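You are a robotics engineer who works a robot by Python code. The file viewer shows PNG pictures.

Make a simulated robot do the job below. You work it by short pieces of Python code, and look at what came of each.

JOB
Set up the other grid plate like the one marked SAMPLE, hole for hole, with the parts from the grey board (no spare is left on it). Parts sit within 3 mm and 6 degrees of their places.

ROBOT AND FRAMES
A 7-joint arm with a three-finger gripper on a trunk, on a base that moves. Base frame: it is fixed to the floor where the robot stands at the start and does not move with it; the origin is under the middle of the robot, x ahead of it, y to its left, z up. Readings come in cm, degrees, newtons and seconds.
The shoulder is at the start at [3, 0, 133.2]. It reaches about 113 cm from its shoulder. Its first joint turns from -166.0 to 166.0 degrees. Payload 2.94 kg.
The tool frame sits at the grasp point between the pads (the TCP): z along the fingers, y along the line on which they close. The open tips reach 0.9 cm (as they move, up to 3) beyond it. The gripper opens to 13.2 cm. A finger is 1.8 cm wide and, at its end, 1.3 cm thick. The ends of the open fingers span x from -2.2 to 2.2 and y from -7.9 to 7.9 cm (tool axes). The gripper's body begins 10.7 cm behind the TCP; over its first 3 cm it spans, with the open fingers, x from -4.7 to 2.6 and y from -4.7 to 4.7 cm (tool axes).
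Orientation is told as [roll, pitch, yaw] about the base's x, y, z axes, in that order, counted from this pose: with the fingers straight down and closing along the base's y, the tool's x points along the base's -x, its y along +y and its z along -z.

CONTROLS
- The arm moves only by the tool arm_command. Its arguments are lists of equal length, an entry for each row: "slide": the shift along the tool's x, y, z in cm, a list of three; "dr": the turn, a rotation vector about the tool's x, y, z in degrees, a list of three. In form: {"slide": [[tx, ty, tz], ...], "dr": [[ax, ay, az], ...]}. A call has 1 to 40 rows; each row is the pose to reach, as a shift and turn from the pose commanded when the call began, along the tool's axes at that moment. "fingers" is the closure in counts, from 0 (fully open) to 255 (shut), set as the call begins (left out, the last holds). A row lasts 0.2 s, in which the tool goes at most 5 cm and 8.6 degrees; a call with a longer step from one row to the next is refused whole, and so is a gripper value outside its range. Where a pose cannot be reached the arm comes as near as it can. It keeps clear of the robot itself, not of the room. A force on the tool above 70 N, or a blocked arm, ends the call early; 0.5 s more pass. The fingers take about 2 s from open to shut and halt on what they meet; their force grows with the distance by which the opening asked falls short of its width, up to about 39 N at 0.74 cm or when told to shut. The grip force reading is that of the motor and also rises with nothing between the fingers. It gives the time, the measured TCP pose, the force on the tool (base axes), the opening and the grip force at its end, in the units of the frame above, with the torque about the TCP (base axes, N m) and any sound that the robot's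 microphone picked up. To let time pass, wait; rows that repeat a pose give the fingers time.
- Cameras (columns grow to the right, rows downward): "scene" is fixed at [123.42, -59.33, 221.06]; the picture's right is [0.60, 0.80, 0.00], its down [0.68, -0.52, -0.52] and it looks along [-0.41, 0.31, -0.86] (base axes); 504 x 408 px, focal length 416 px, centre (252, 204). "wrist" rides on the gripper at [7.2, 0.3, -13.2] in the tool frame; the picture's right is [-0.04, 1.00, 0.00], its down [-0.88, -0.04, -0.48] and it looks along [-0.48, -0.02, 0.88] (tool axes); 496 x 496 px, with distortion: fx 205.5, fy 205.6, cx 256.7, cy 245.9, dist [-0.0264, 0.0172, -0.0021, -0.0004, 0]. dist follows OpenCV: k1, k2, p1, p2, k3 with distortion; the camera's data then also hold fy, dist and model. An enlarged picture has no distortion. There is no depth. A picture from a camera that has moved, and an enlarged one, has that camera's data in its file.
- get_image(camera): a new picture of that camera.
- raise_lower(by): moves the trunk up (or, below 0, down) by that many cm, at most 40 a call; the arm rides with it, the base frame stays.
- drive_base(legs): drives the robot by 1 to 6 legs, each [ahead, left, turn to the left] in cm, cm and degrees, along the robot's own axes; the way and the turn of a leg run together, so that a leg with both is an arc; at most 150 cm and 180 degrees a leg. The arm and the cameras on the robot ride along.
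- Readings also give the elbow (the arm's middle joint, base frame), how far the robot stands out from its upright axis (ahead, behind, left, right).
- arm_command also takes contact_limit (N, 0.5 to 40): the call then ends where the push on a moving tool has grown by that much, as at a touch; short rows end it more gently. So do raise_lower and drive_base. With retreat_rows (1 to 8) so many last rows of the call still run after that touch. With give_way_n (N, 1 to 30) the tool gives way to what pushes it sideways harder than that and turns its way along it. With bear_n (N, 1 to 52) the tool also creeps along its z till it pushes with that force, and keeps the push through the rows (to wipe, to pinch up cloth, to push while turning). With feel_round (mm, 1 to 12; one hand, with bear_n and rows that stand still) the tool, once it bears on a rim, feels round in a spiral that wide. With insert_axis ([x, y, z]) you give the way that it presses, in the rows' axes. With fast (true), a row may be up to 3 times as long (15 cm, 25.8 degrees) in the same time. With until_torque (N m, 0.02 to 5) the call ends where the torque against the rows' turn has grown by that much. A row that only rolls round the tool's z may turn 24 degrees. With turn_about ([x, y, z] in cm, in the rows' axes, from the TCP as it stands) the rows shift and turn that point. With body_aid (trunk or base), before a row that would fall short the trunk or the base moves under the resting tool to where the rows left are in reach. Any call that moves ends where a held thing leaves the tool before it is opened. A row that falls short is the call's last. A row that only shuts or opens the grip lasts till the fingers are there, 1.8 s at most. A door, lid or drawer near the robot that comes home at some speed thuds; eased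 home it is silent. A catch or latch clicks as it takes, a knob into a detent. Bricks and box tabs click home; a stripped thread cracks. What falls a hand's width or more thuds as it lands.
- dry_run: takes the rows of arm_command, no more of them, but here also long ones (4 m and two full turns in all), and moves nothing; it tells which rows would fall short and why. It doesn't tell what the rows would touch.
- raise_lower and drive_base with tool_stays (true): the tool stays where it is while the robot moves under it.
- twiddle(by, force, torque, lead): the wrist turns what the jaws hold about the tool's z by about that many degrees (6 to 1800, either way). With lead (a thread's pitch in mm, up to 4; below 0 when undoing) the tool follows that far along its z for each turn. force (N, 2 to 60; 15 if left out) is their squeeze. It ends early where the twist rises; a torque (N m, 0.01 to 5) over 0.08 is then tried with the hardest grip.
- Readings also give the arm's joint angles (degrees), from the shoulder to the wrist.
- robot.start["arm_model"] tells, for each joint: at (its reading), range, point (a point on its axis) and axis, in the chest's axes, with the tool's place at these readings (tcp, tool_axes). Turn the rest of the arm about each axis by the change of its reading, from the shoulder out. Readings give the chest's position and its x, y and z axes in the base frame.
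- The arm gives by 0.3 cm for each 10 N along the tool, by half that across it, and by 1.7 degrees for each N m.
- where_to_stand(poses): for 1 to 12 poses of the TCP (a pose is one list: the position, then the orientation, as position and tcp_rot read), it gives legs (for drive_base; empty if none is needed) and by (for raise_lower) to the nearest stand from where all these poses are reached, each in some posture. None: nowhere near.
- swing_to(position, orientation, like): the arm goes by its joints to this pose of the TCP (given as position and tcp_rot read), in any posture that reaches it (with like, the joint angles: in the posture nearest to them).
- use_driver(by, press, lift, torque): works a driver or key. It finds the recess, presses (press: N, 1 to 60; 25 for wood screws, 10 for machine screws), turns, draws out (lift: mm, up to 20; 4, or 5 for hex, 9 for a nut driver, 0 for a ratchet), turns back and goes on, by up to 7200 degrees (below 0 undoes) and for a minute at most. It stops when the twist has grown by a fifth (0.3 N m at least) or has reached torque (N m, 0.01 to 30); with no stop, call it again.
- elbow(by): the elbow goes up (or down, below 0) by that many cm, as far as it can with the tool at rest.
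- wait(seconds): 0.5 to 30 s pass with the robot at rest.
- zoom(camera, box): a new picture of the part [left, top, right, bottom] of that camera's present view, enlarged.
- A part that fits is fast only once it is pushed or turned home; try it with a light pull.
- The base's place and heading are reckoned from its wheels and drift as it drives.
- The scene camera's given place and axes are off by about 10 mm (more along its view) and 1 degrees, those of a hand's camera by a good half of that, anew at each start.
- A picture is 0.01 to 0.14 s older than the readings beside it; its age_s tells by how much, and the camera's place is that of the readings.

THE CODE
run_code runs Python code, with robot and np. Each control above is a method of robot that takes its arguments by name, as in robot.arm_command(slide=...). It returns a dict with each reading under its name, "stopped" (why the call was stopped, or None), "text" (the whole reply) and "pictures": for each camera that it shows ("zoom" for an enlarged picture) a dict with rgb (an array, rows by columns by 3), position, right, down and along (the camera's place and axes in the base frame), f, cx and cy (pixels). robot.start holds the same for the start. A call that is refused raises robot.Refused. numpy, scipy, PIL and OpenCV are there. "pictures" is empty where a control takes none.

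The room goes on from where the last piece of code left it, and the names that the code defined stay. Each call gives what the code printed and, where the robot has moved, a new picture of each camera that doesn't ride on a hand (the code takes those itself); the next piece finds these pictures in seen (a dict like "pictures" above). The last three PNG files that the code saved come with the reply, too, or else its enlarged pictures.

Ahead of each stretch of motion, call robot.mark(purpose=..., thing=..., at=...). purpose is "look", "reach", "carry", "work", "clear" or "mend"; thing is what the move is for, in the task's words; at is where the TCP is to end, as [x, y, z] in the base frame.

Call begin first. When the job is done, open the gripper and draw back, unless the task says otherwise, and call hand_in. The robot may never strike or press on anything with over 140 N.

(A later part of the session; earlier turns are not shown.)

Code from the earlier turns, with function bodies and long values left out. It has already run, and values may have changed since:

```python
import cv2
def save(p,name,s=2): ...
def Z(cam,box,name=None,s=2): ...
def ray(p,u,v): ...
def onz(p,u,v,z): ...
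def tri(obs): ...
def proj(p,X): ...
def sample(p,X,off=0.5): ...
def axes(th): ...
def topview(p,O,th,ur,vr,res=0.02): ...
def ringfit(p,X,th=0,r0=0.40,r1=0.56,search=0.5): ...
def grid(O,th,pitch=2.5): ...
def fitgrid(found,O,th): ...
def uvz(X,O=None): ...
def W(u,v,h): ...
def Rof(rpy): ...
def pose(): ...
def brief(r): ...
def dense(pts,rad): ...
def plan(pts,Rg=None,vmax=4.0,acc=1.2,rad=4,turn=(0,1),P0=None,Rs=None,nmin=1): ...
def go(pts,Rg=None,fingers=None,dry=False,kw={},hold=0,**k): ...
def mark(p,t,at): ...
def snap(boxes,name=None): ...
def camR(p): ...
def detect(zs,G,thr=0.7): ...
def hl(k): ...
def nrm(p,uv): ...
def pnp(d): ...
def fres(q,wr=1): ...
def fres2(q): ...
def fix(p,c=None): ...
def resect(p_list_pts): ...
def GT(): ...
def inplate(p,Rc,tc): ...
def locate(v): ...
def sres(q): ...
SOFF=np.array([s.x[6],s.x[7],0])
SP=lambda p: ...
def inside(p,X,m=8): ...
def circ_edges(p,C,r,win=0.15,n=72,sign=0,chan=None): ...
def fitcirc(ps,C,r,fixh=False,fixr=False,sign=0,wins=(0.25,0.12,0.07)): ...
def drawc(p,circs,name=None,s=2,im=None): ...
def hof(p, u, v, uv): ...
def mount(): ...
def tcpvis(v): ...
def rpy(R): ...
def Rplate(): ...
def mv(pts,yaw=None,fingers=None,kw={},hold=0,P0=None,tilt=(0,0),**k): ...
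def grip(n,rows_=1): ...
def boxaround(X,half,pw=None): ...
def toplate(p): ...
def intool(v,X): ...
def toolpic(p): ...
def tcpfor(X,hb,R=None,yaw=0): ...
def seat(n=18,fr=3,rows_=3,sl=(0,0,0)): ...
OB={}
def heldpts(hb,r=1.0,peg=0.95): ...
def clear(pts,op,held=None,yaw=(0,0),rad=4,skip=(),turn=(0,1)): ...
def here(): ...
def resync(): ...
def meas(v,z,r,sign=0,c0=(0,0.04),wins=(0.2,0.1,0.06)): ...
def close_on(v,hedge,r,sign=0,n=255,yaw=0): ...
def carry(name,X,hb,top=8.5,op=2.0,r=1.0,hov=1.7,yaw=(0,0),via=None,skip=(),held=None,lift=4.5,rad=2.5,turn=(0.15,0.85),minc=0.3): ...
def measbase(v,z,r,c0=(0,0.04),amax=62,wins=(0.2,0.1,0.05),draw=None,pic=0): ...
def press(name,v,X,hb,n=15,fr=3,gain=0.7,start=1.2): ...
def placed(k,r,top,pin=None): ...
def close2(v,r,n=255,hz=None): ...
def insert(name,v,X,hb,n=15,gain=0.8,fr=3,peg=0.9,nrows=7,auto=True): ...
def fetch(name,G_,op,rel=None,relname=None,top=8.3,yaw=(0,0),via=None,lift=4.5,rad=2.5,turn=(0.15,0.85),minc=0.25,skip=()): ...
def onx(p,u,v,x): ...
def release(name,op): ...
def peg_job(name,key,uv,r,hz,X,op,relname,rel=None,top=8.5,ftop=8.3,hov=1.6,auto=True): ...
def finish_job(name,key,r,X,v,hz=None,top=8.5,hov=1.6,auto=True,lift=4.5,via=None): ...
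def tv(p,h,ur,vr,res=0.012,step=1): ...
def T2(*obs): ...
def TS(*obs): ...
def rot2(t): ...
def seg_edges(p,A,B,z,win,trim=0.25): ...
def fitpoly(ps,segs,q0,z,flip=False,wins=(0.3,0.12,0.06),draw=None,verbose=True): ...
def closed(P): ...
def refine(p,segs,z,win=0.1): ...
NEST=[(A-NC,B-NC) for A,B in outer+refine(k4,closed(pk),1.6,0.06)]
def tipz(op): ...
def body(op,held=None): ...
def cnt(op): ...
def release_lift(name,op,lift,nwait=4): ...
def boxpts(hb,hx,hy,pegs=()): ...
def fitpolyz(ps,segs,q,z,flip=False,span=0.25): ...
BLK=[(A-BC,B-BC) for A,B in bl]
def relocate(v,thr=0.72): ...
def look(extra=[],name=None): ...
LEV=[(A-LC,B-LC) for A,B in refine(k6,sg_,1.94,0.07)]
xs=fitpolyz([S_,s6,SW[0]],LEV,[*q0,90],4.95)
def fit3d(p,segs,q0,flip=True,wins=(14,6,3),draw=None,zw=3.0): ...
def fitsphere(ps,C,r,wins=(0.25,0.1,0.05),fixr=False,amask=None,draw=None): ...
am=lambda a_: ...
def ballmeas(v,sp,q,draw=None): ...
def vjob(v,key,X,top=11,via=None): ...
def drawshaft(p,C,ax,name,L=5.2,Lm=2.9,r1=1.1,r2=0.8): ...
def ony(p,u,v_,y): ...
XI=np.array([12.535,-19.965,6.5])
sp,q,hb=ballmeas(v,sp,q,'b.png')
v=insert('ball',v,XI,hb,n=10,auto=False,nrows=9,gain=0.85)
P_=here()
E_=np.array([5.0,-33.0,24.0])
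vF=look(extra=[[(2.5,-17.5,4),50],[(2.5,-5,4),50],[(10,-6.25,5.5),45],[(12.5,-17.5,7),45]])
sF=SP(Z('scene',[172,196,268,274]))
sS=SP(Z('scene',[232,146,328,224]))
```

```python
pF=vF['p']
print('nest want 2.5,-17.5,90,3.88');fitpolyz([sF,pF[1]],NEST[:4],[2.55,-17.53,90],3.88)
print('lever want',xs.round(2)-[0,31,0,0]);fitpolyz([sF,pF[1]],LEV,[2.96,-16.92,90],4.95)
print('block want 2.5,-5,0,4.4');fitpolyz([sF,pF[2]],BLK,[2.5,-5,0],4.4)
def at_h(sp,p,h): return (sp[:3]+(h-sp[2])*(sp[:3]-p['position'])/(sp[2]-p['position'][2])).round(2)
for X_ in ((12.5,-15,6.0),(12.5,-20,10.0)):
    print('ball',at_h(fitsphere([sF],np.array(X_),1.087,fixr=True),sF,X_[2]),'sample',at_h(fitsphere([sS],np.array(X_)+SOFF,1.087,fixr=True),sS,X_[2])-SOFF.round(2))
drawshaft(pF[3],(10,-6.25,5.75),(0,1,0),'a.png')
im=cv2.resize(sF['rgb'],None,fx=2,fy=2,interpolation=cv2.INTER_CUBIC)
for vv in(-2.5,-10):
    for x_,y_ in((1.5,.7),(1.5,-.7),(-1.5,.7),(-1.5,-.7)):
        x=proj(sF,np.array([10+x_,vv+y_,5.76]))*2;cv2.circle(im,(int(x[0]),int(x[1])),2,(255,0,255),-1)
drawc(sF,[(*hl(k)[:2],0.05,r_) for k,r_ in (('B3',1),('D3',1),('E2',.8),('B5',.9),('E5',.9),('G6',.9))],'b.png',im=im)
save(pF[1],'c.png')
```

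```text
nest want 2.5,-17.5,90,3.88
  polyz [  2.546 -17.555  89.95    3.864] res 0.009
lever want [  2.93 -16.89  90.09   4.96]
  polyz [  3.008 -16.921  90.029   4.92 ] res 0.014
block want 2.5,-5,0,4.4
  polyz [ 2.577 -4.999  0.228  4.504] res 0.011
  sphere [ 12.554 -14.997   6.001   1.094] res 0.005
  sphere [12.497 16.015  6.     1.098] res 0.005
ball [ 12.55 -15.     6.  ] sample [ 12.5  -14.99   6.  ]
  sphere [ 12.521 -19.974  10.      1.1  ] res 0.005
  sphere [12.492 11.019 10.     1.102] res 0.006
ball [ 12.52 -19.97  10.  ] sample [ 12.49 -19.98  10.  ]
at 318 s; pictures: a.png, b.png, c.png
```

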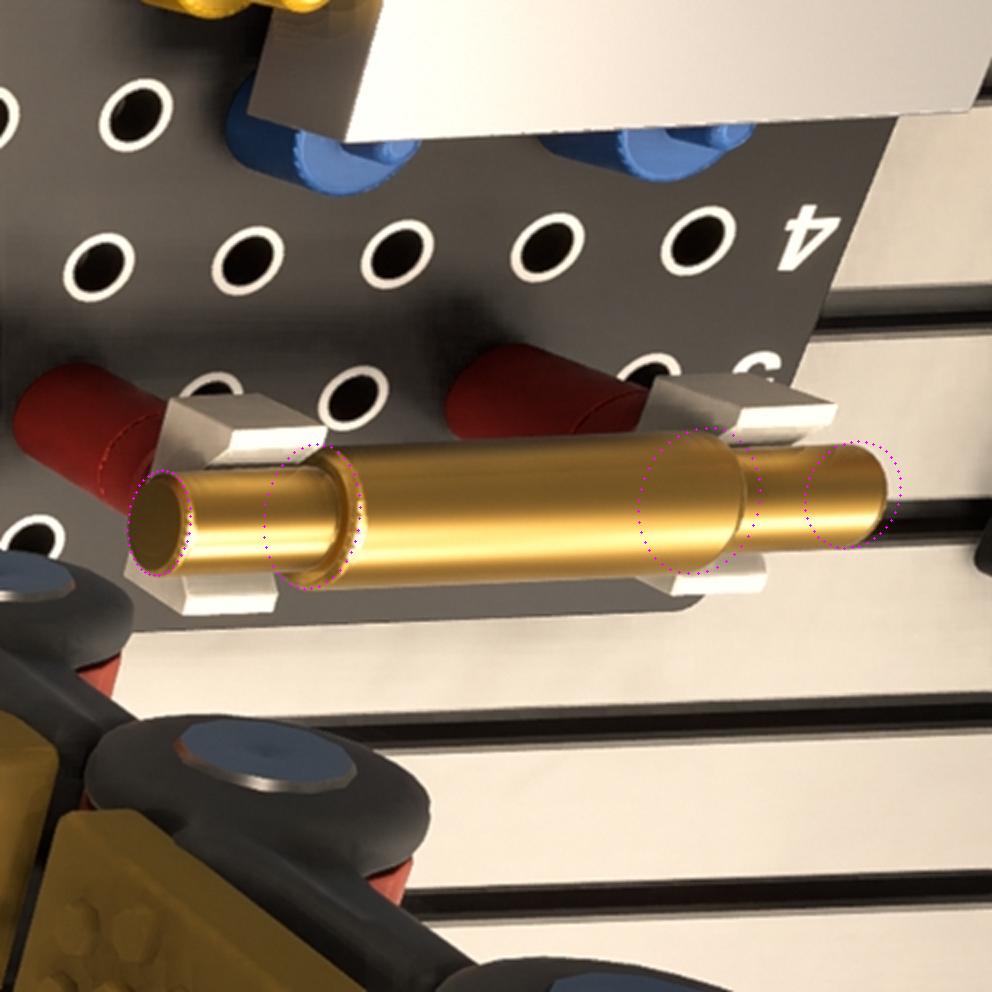

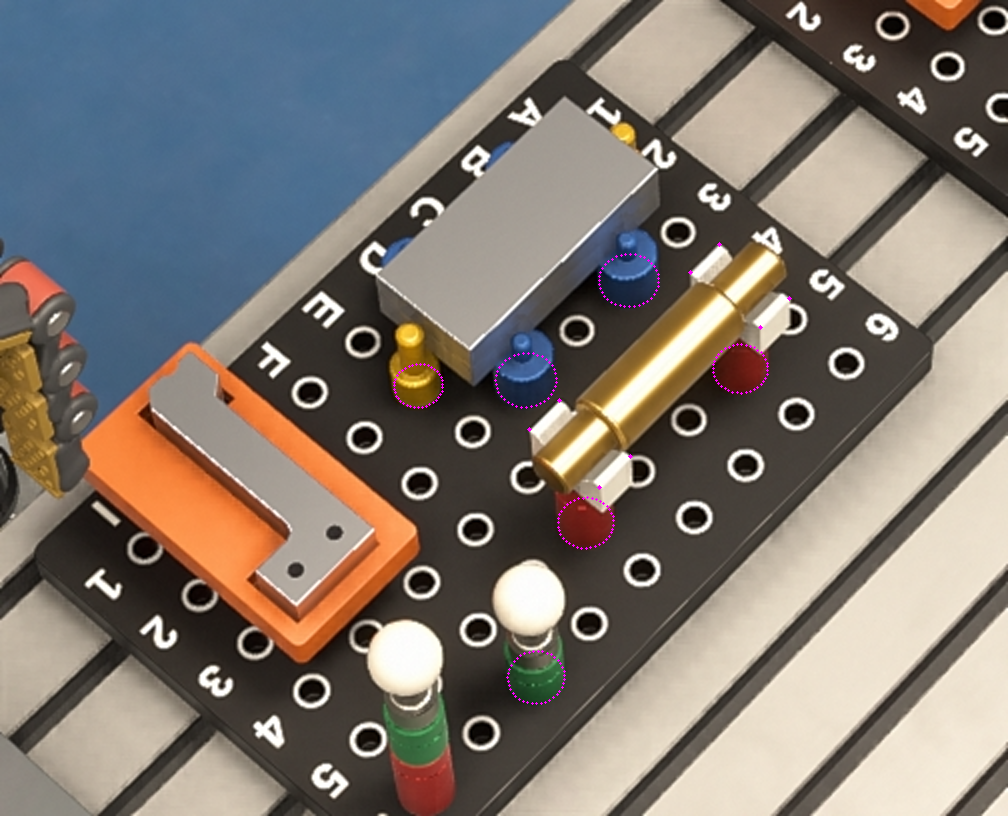

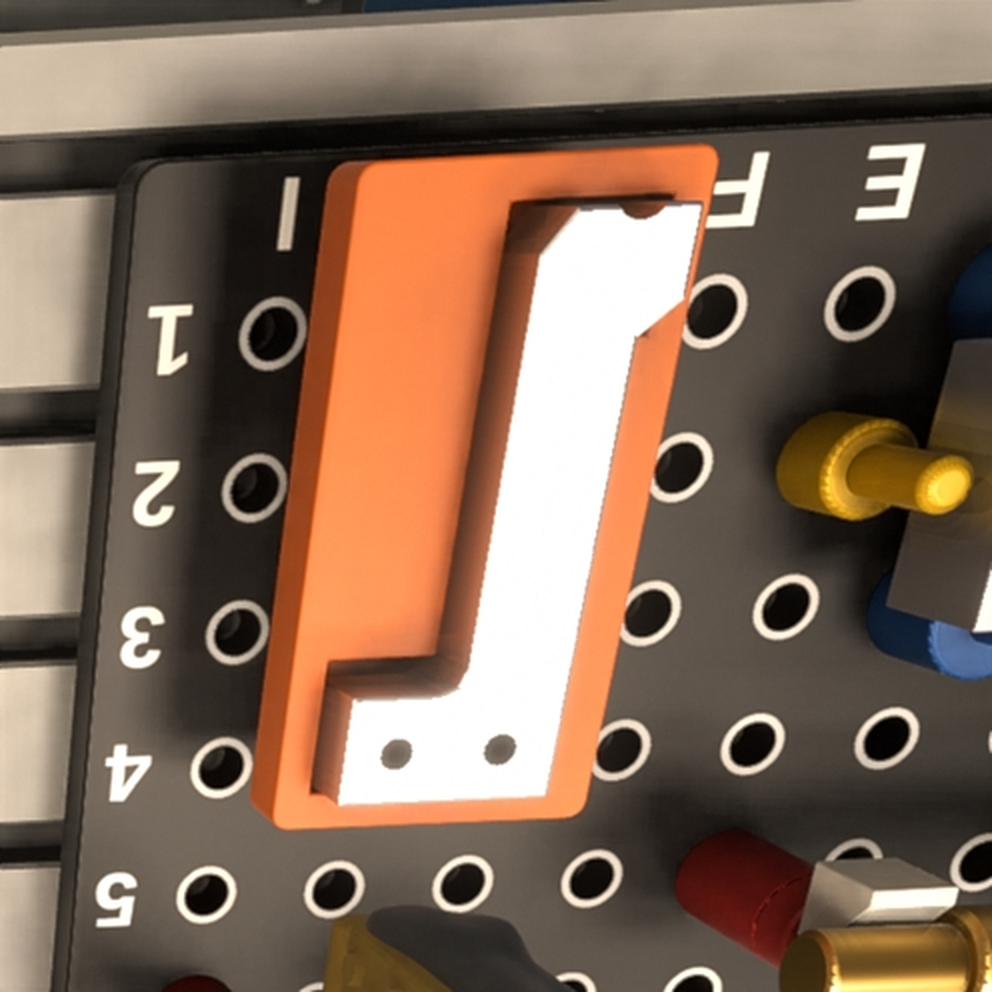

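Request:
hand_in()

```text
Handed in.
```

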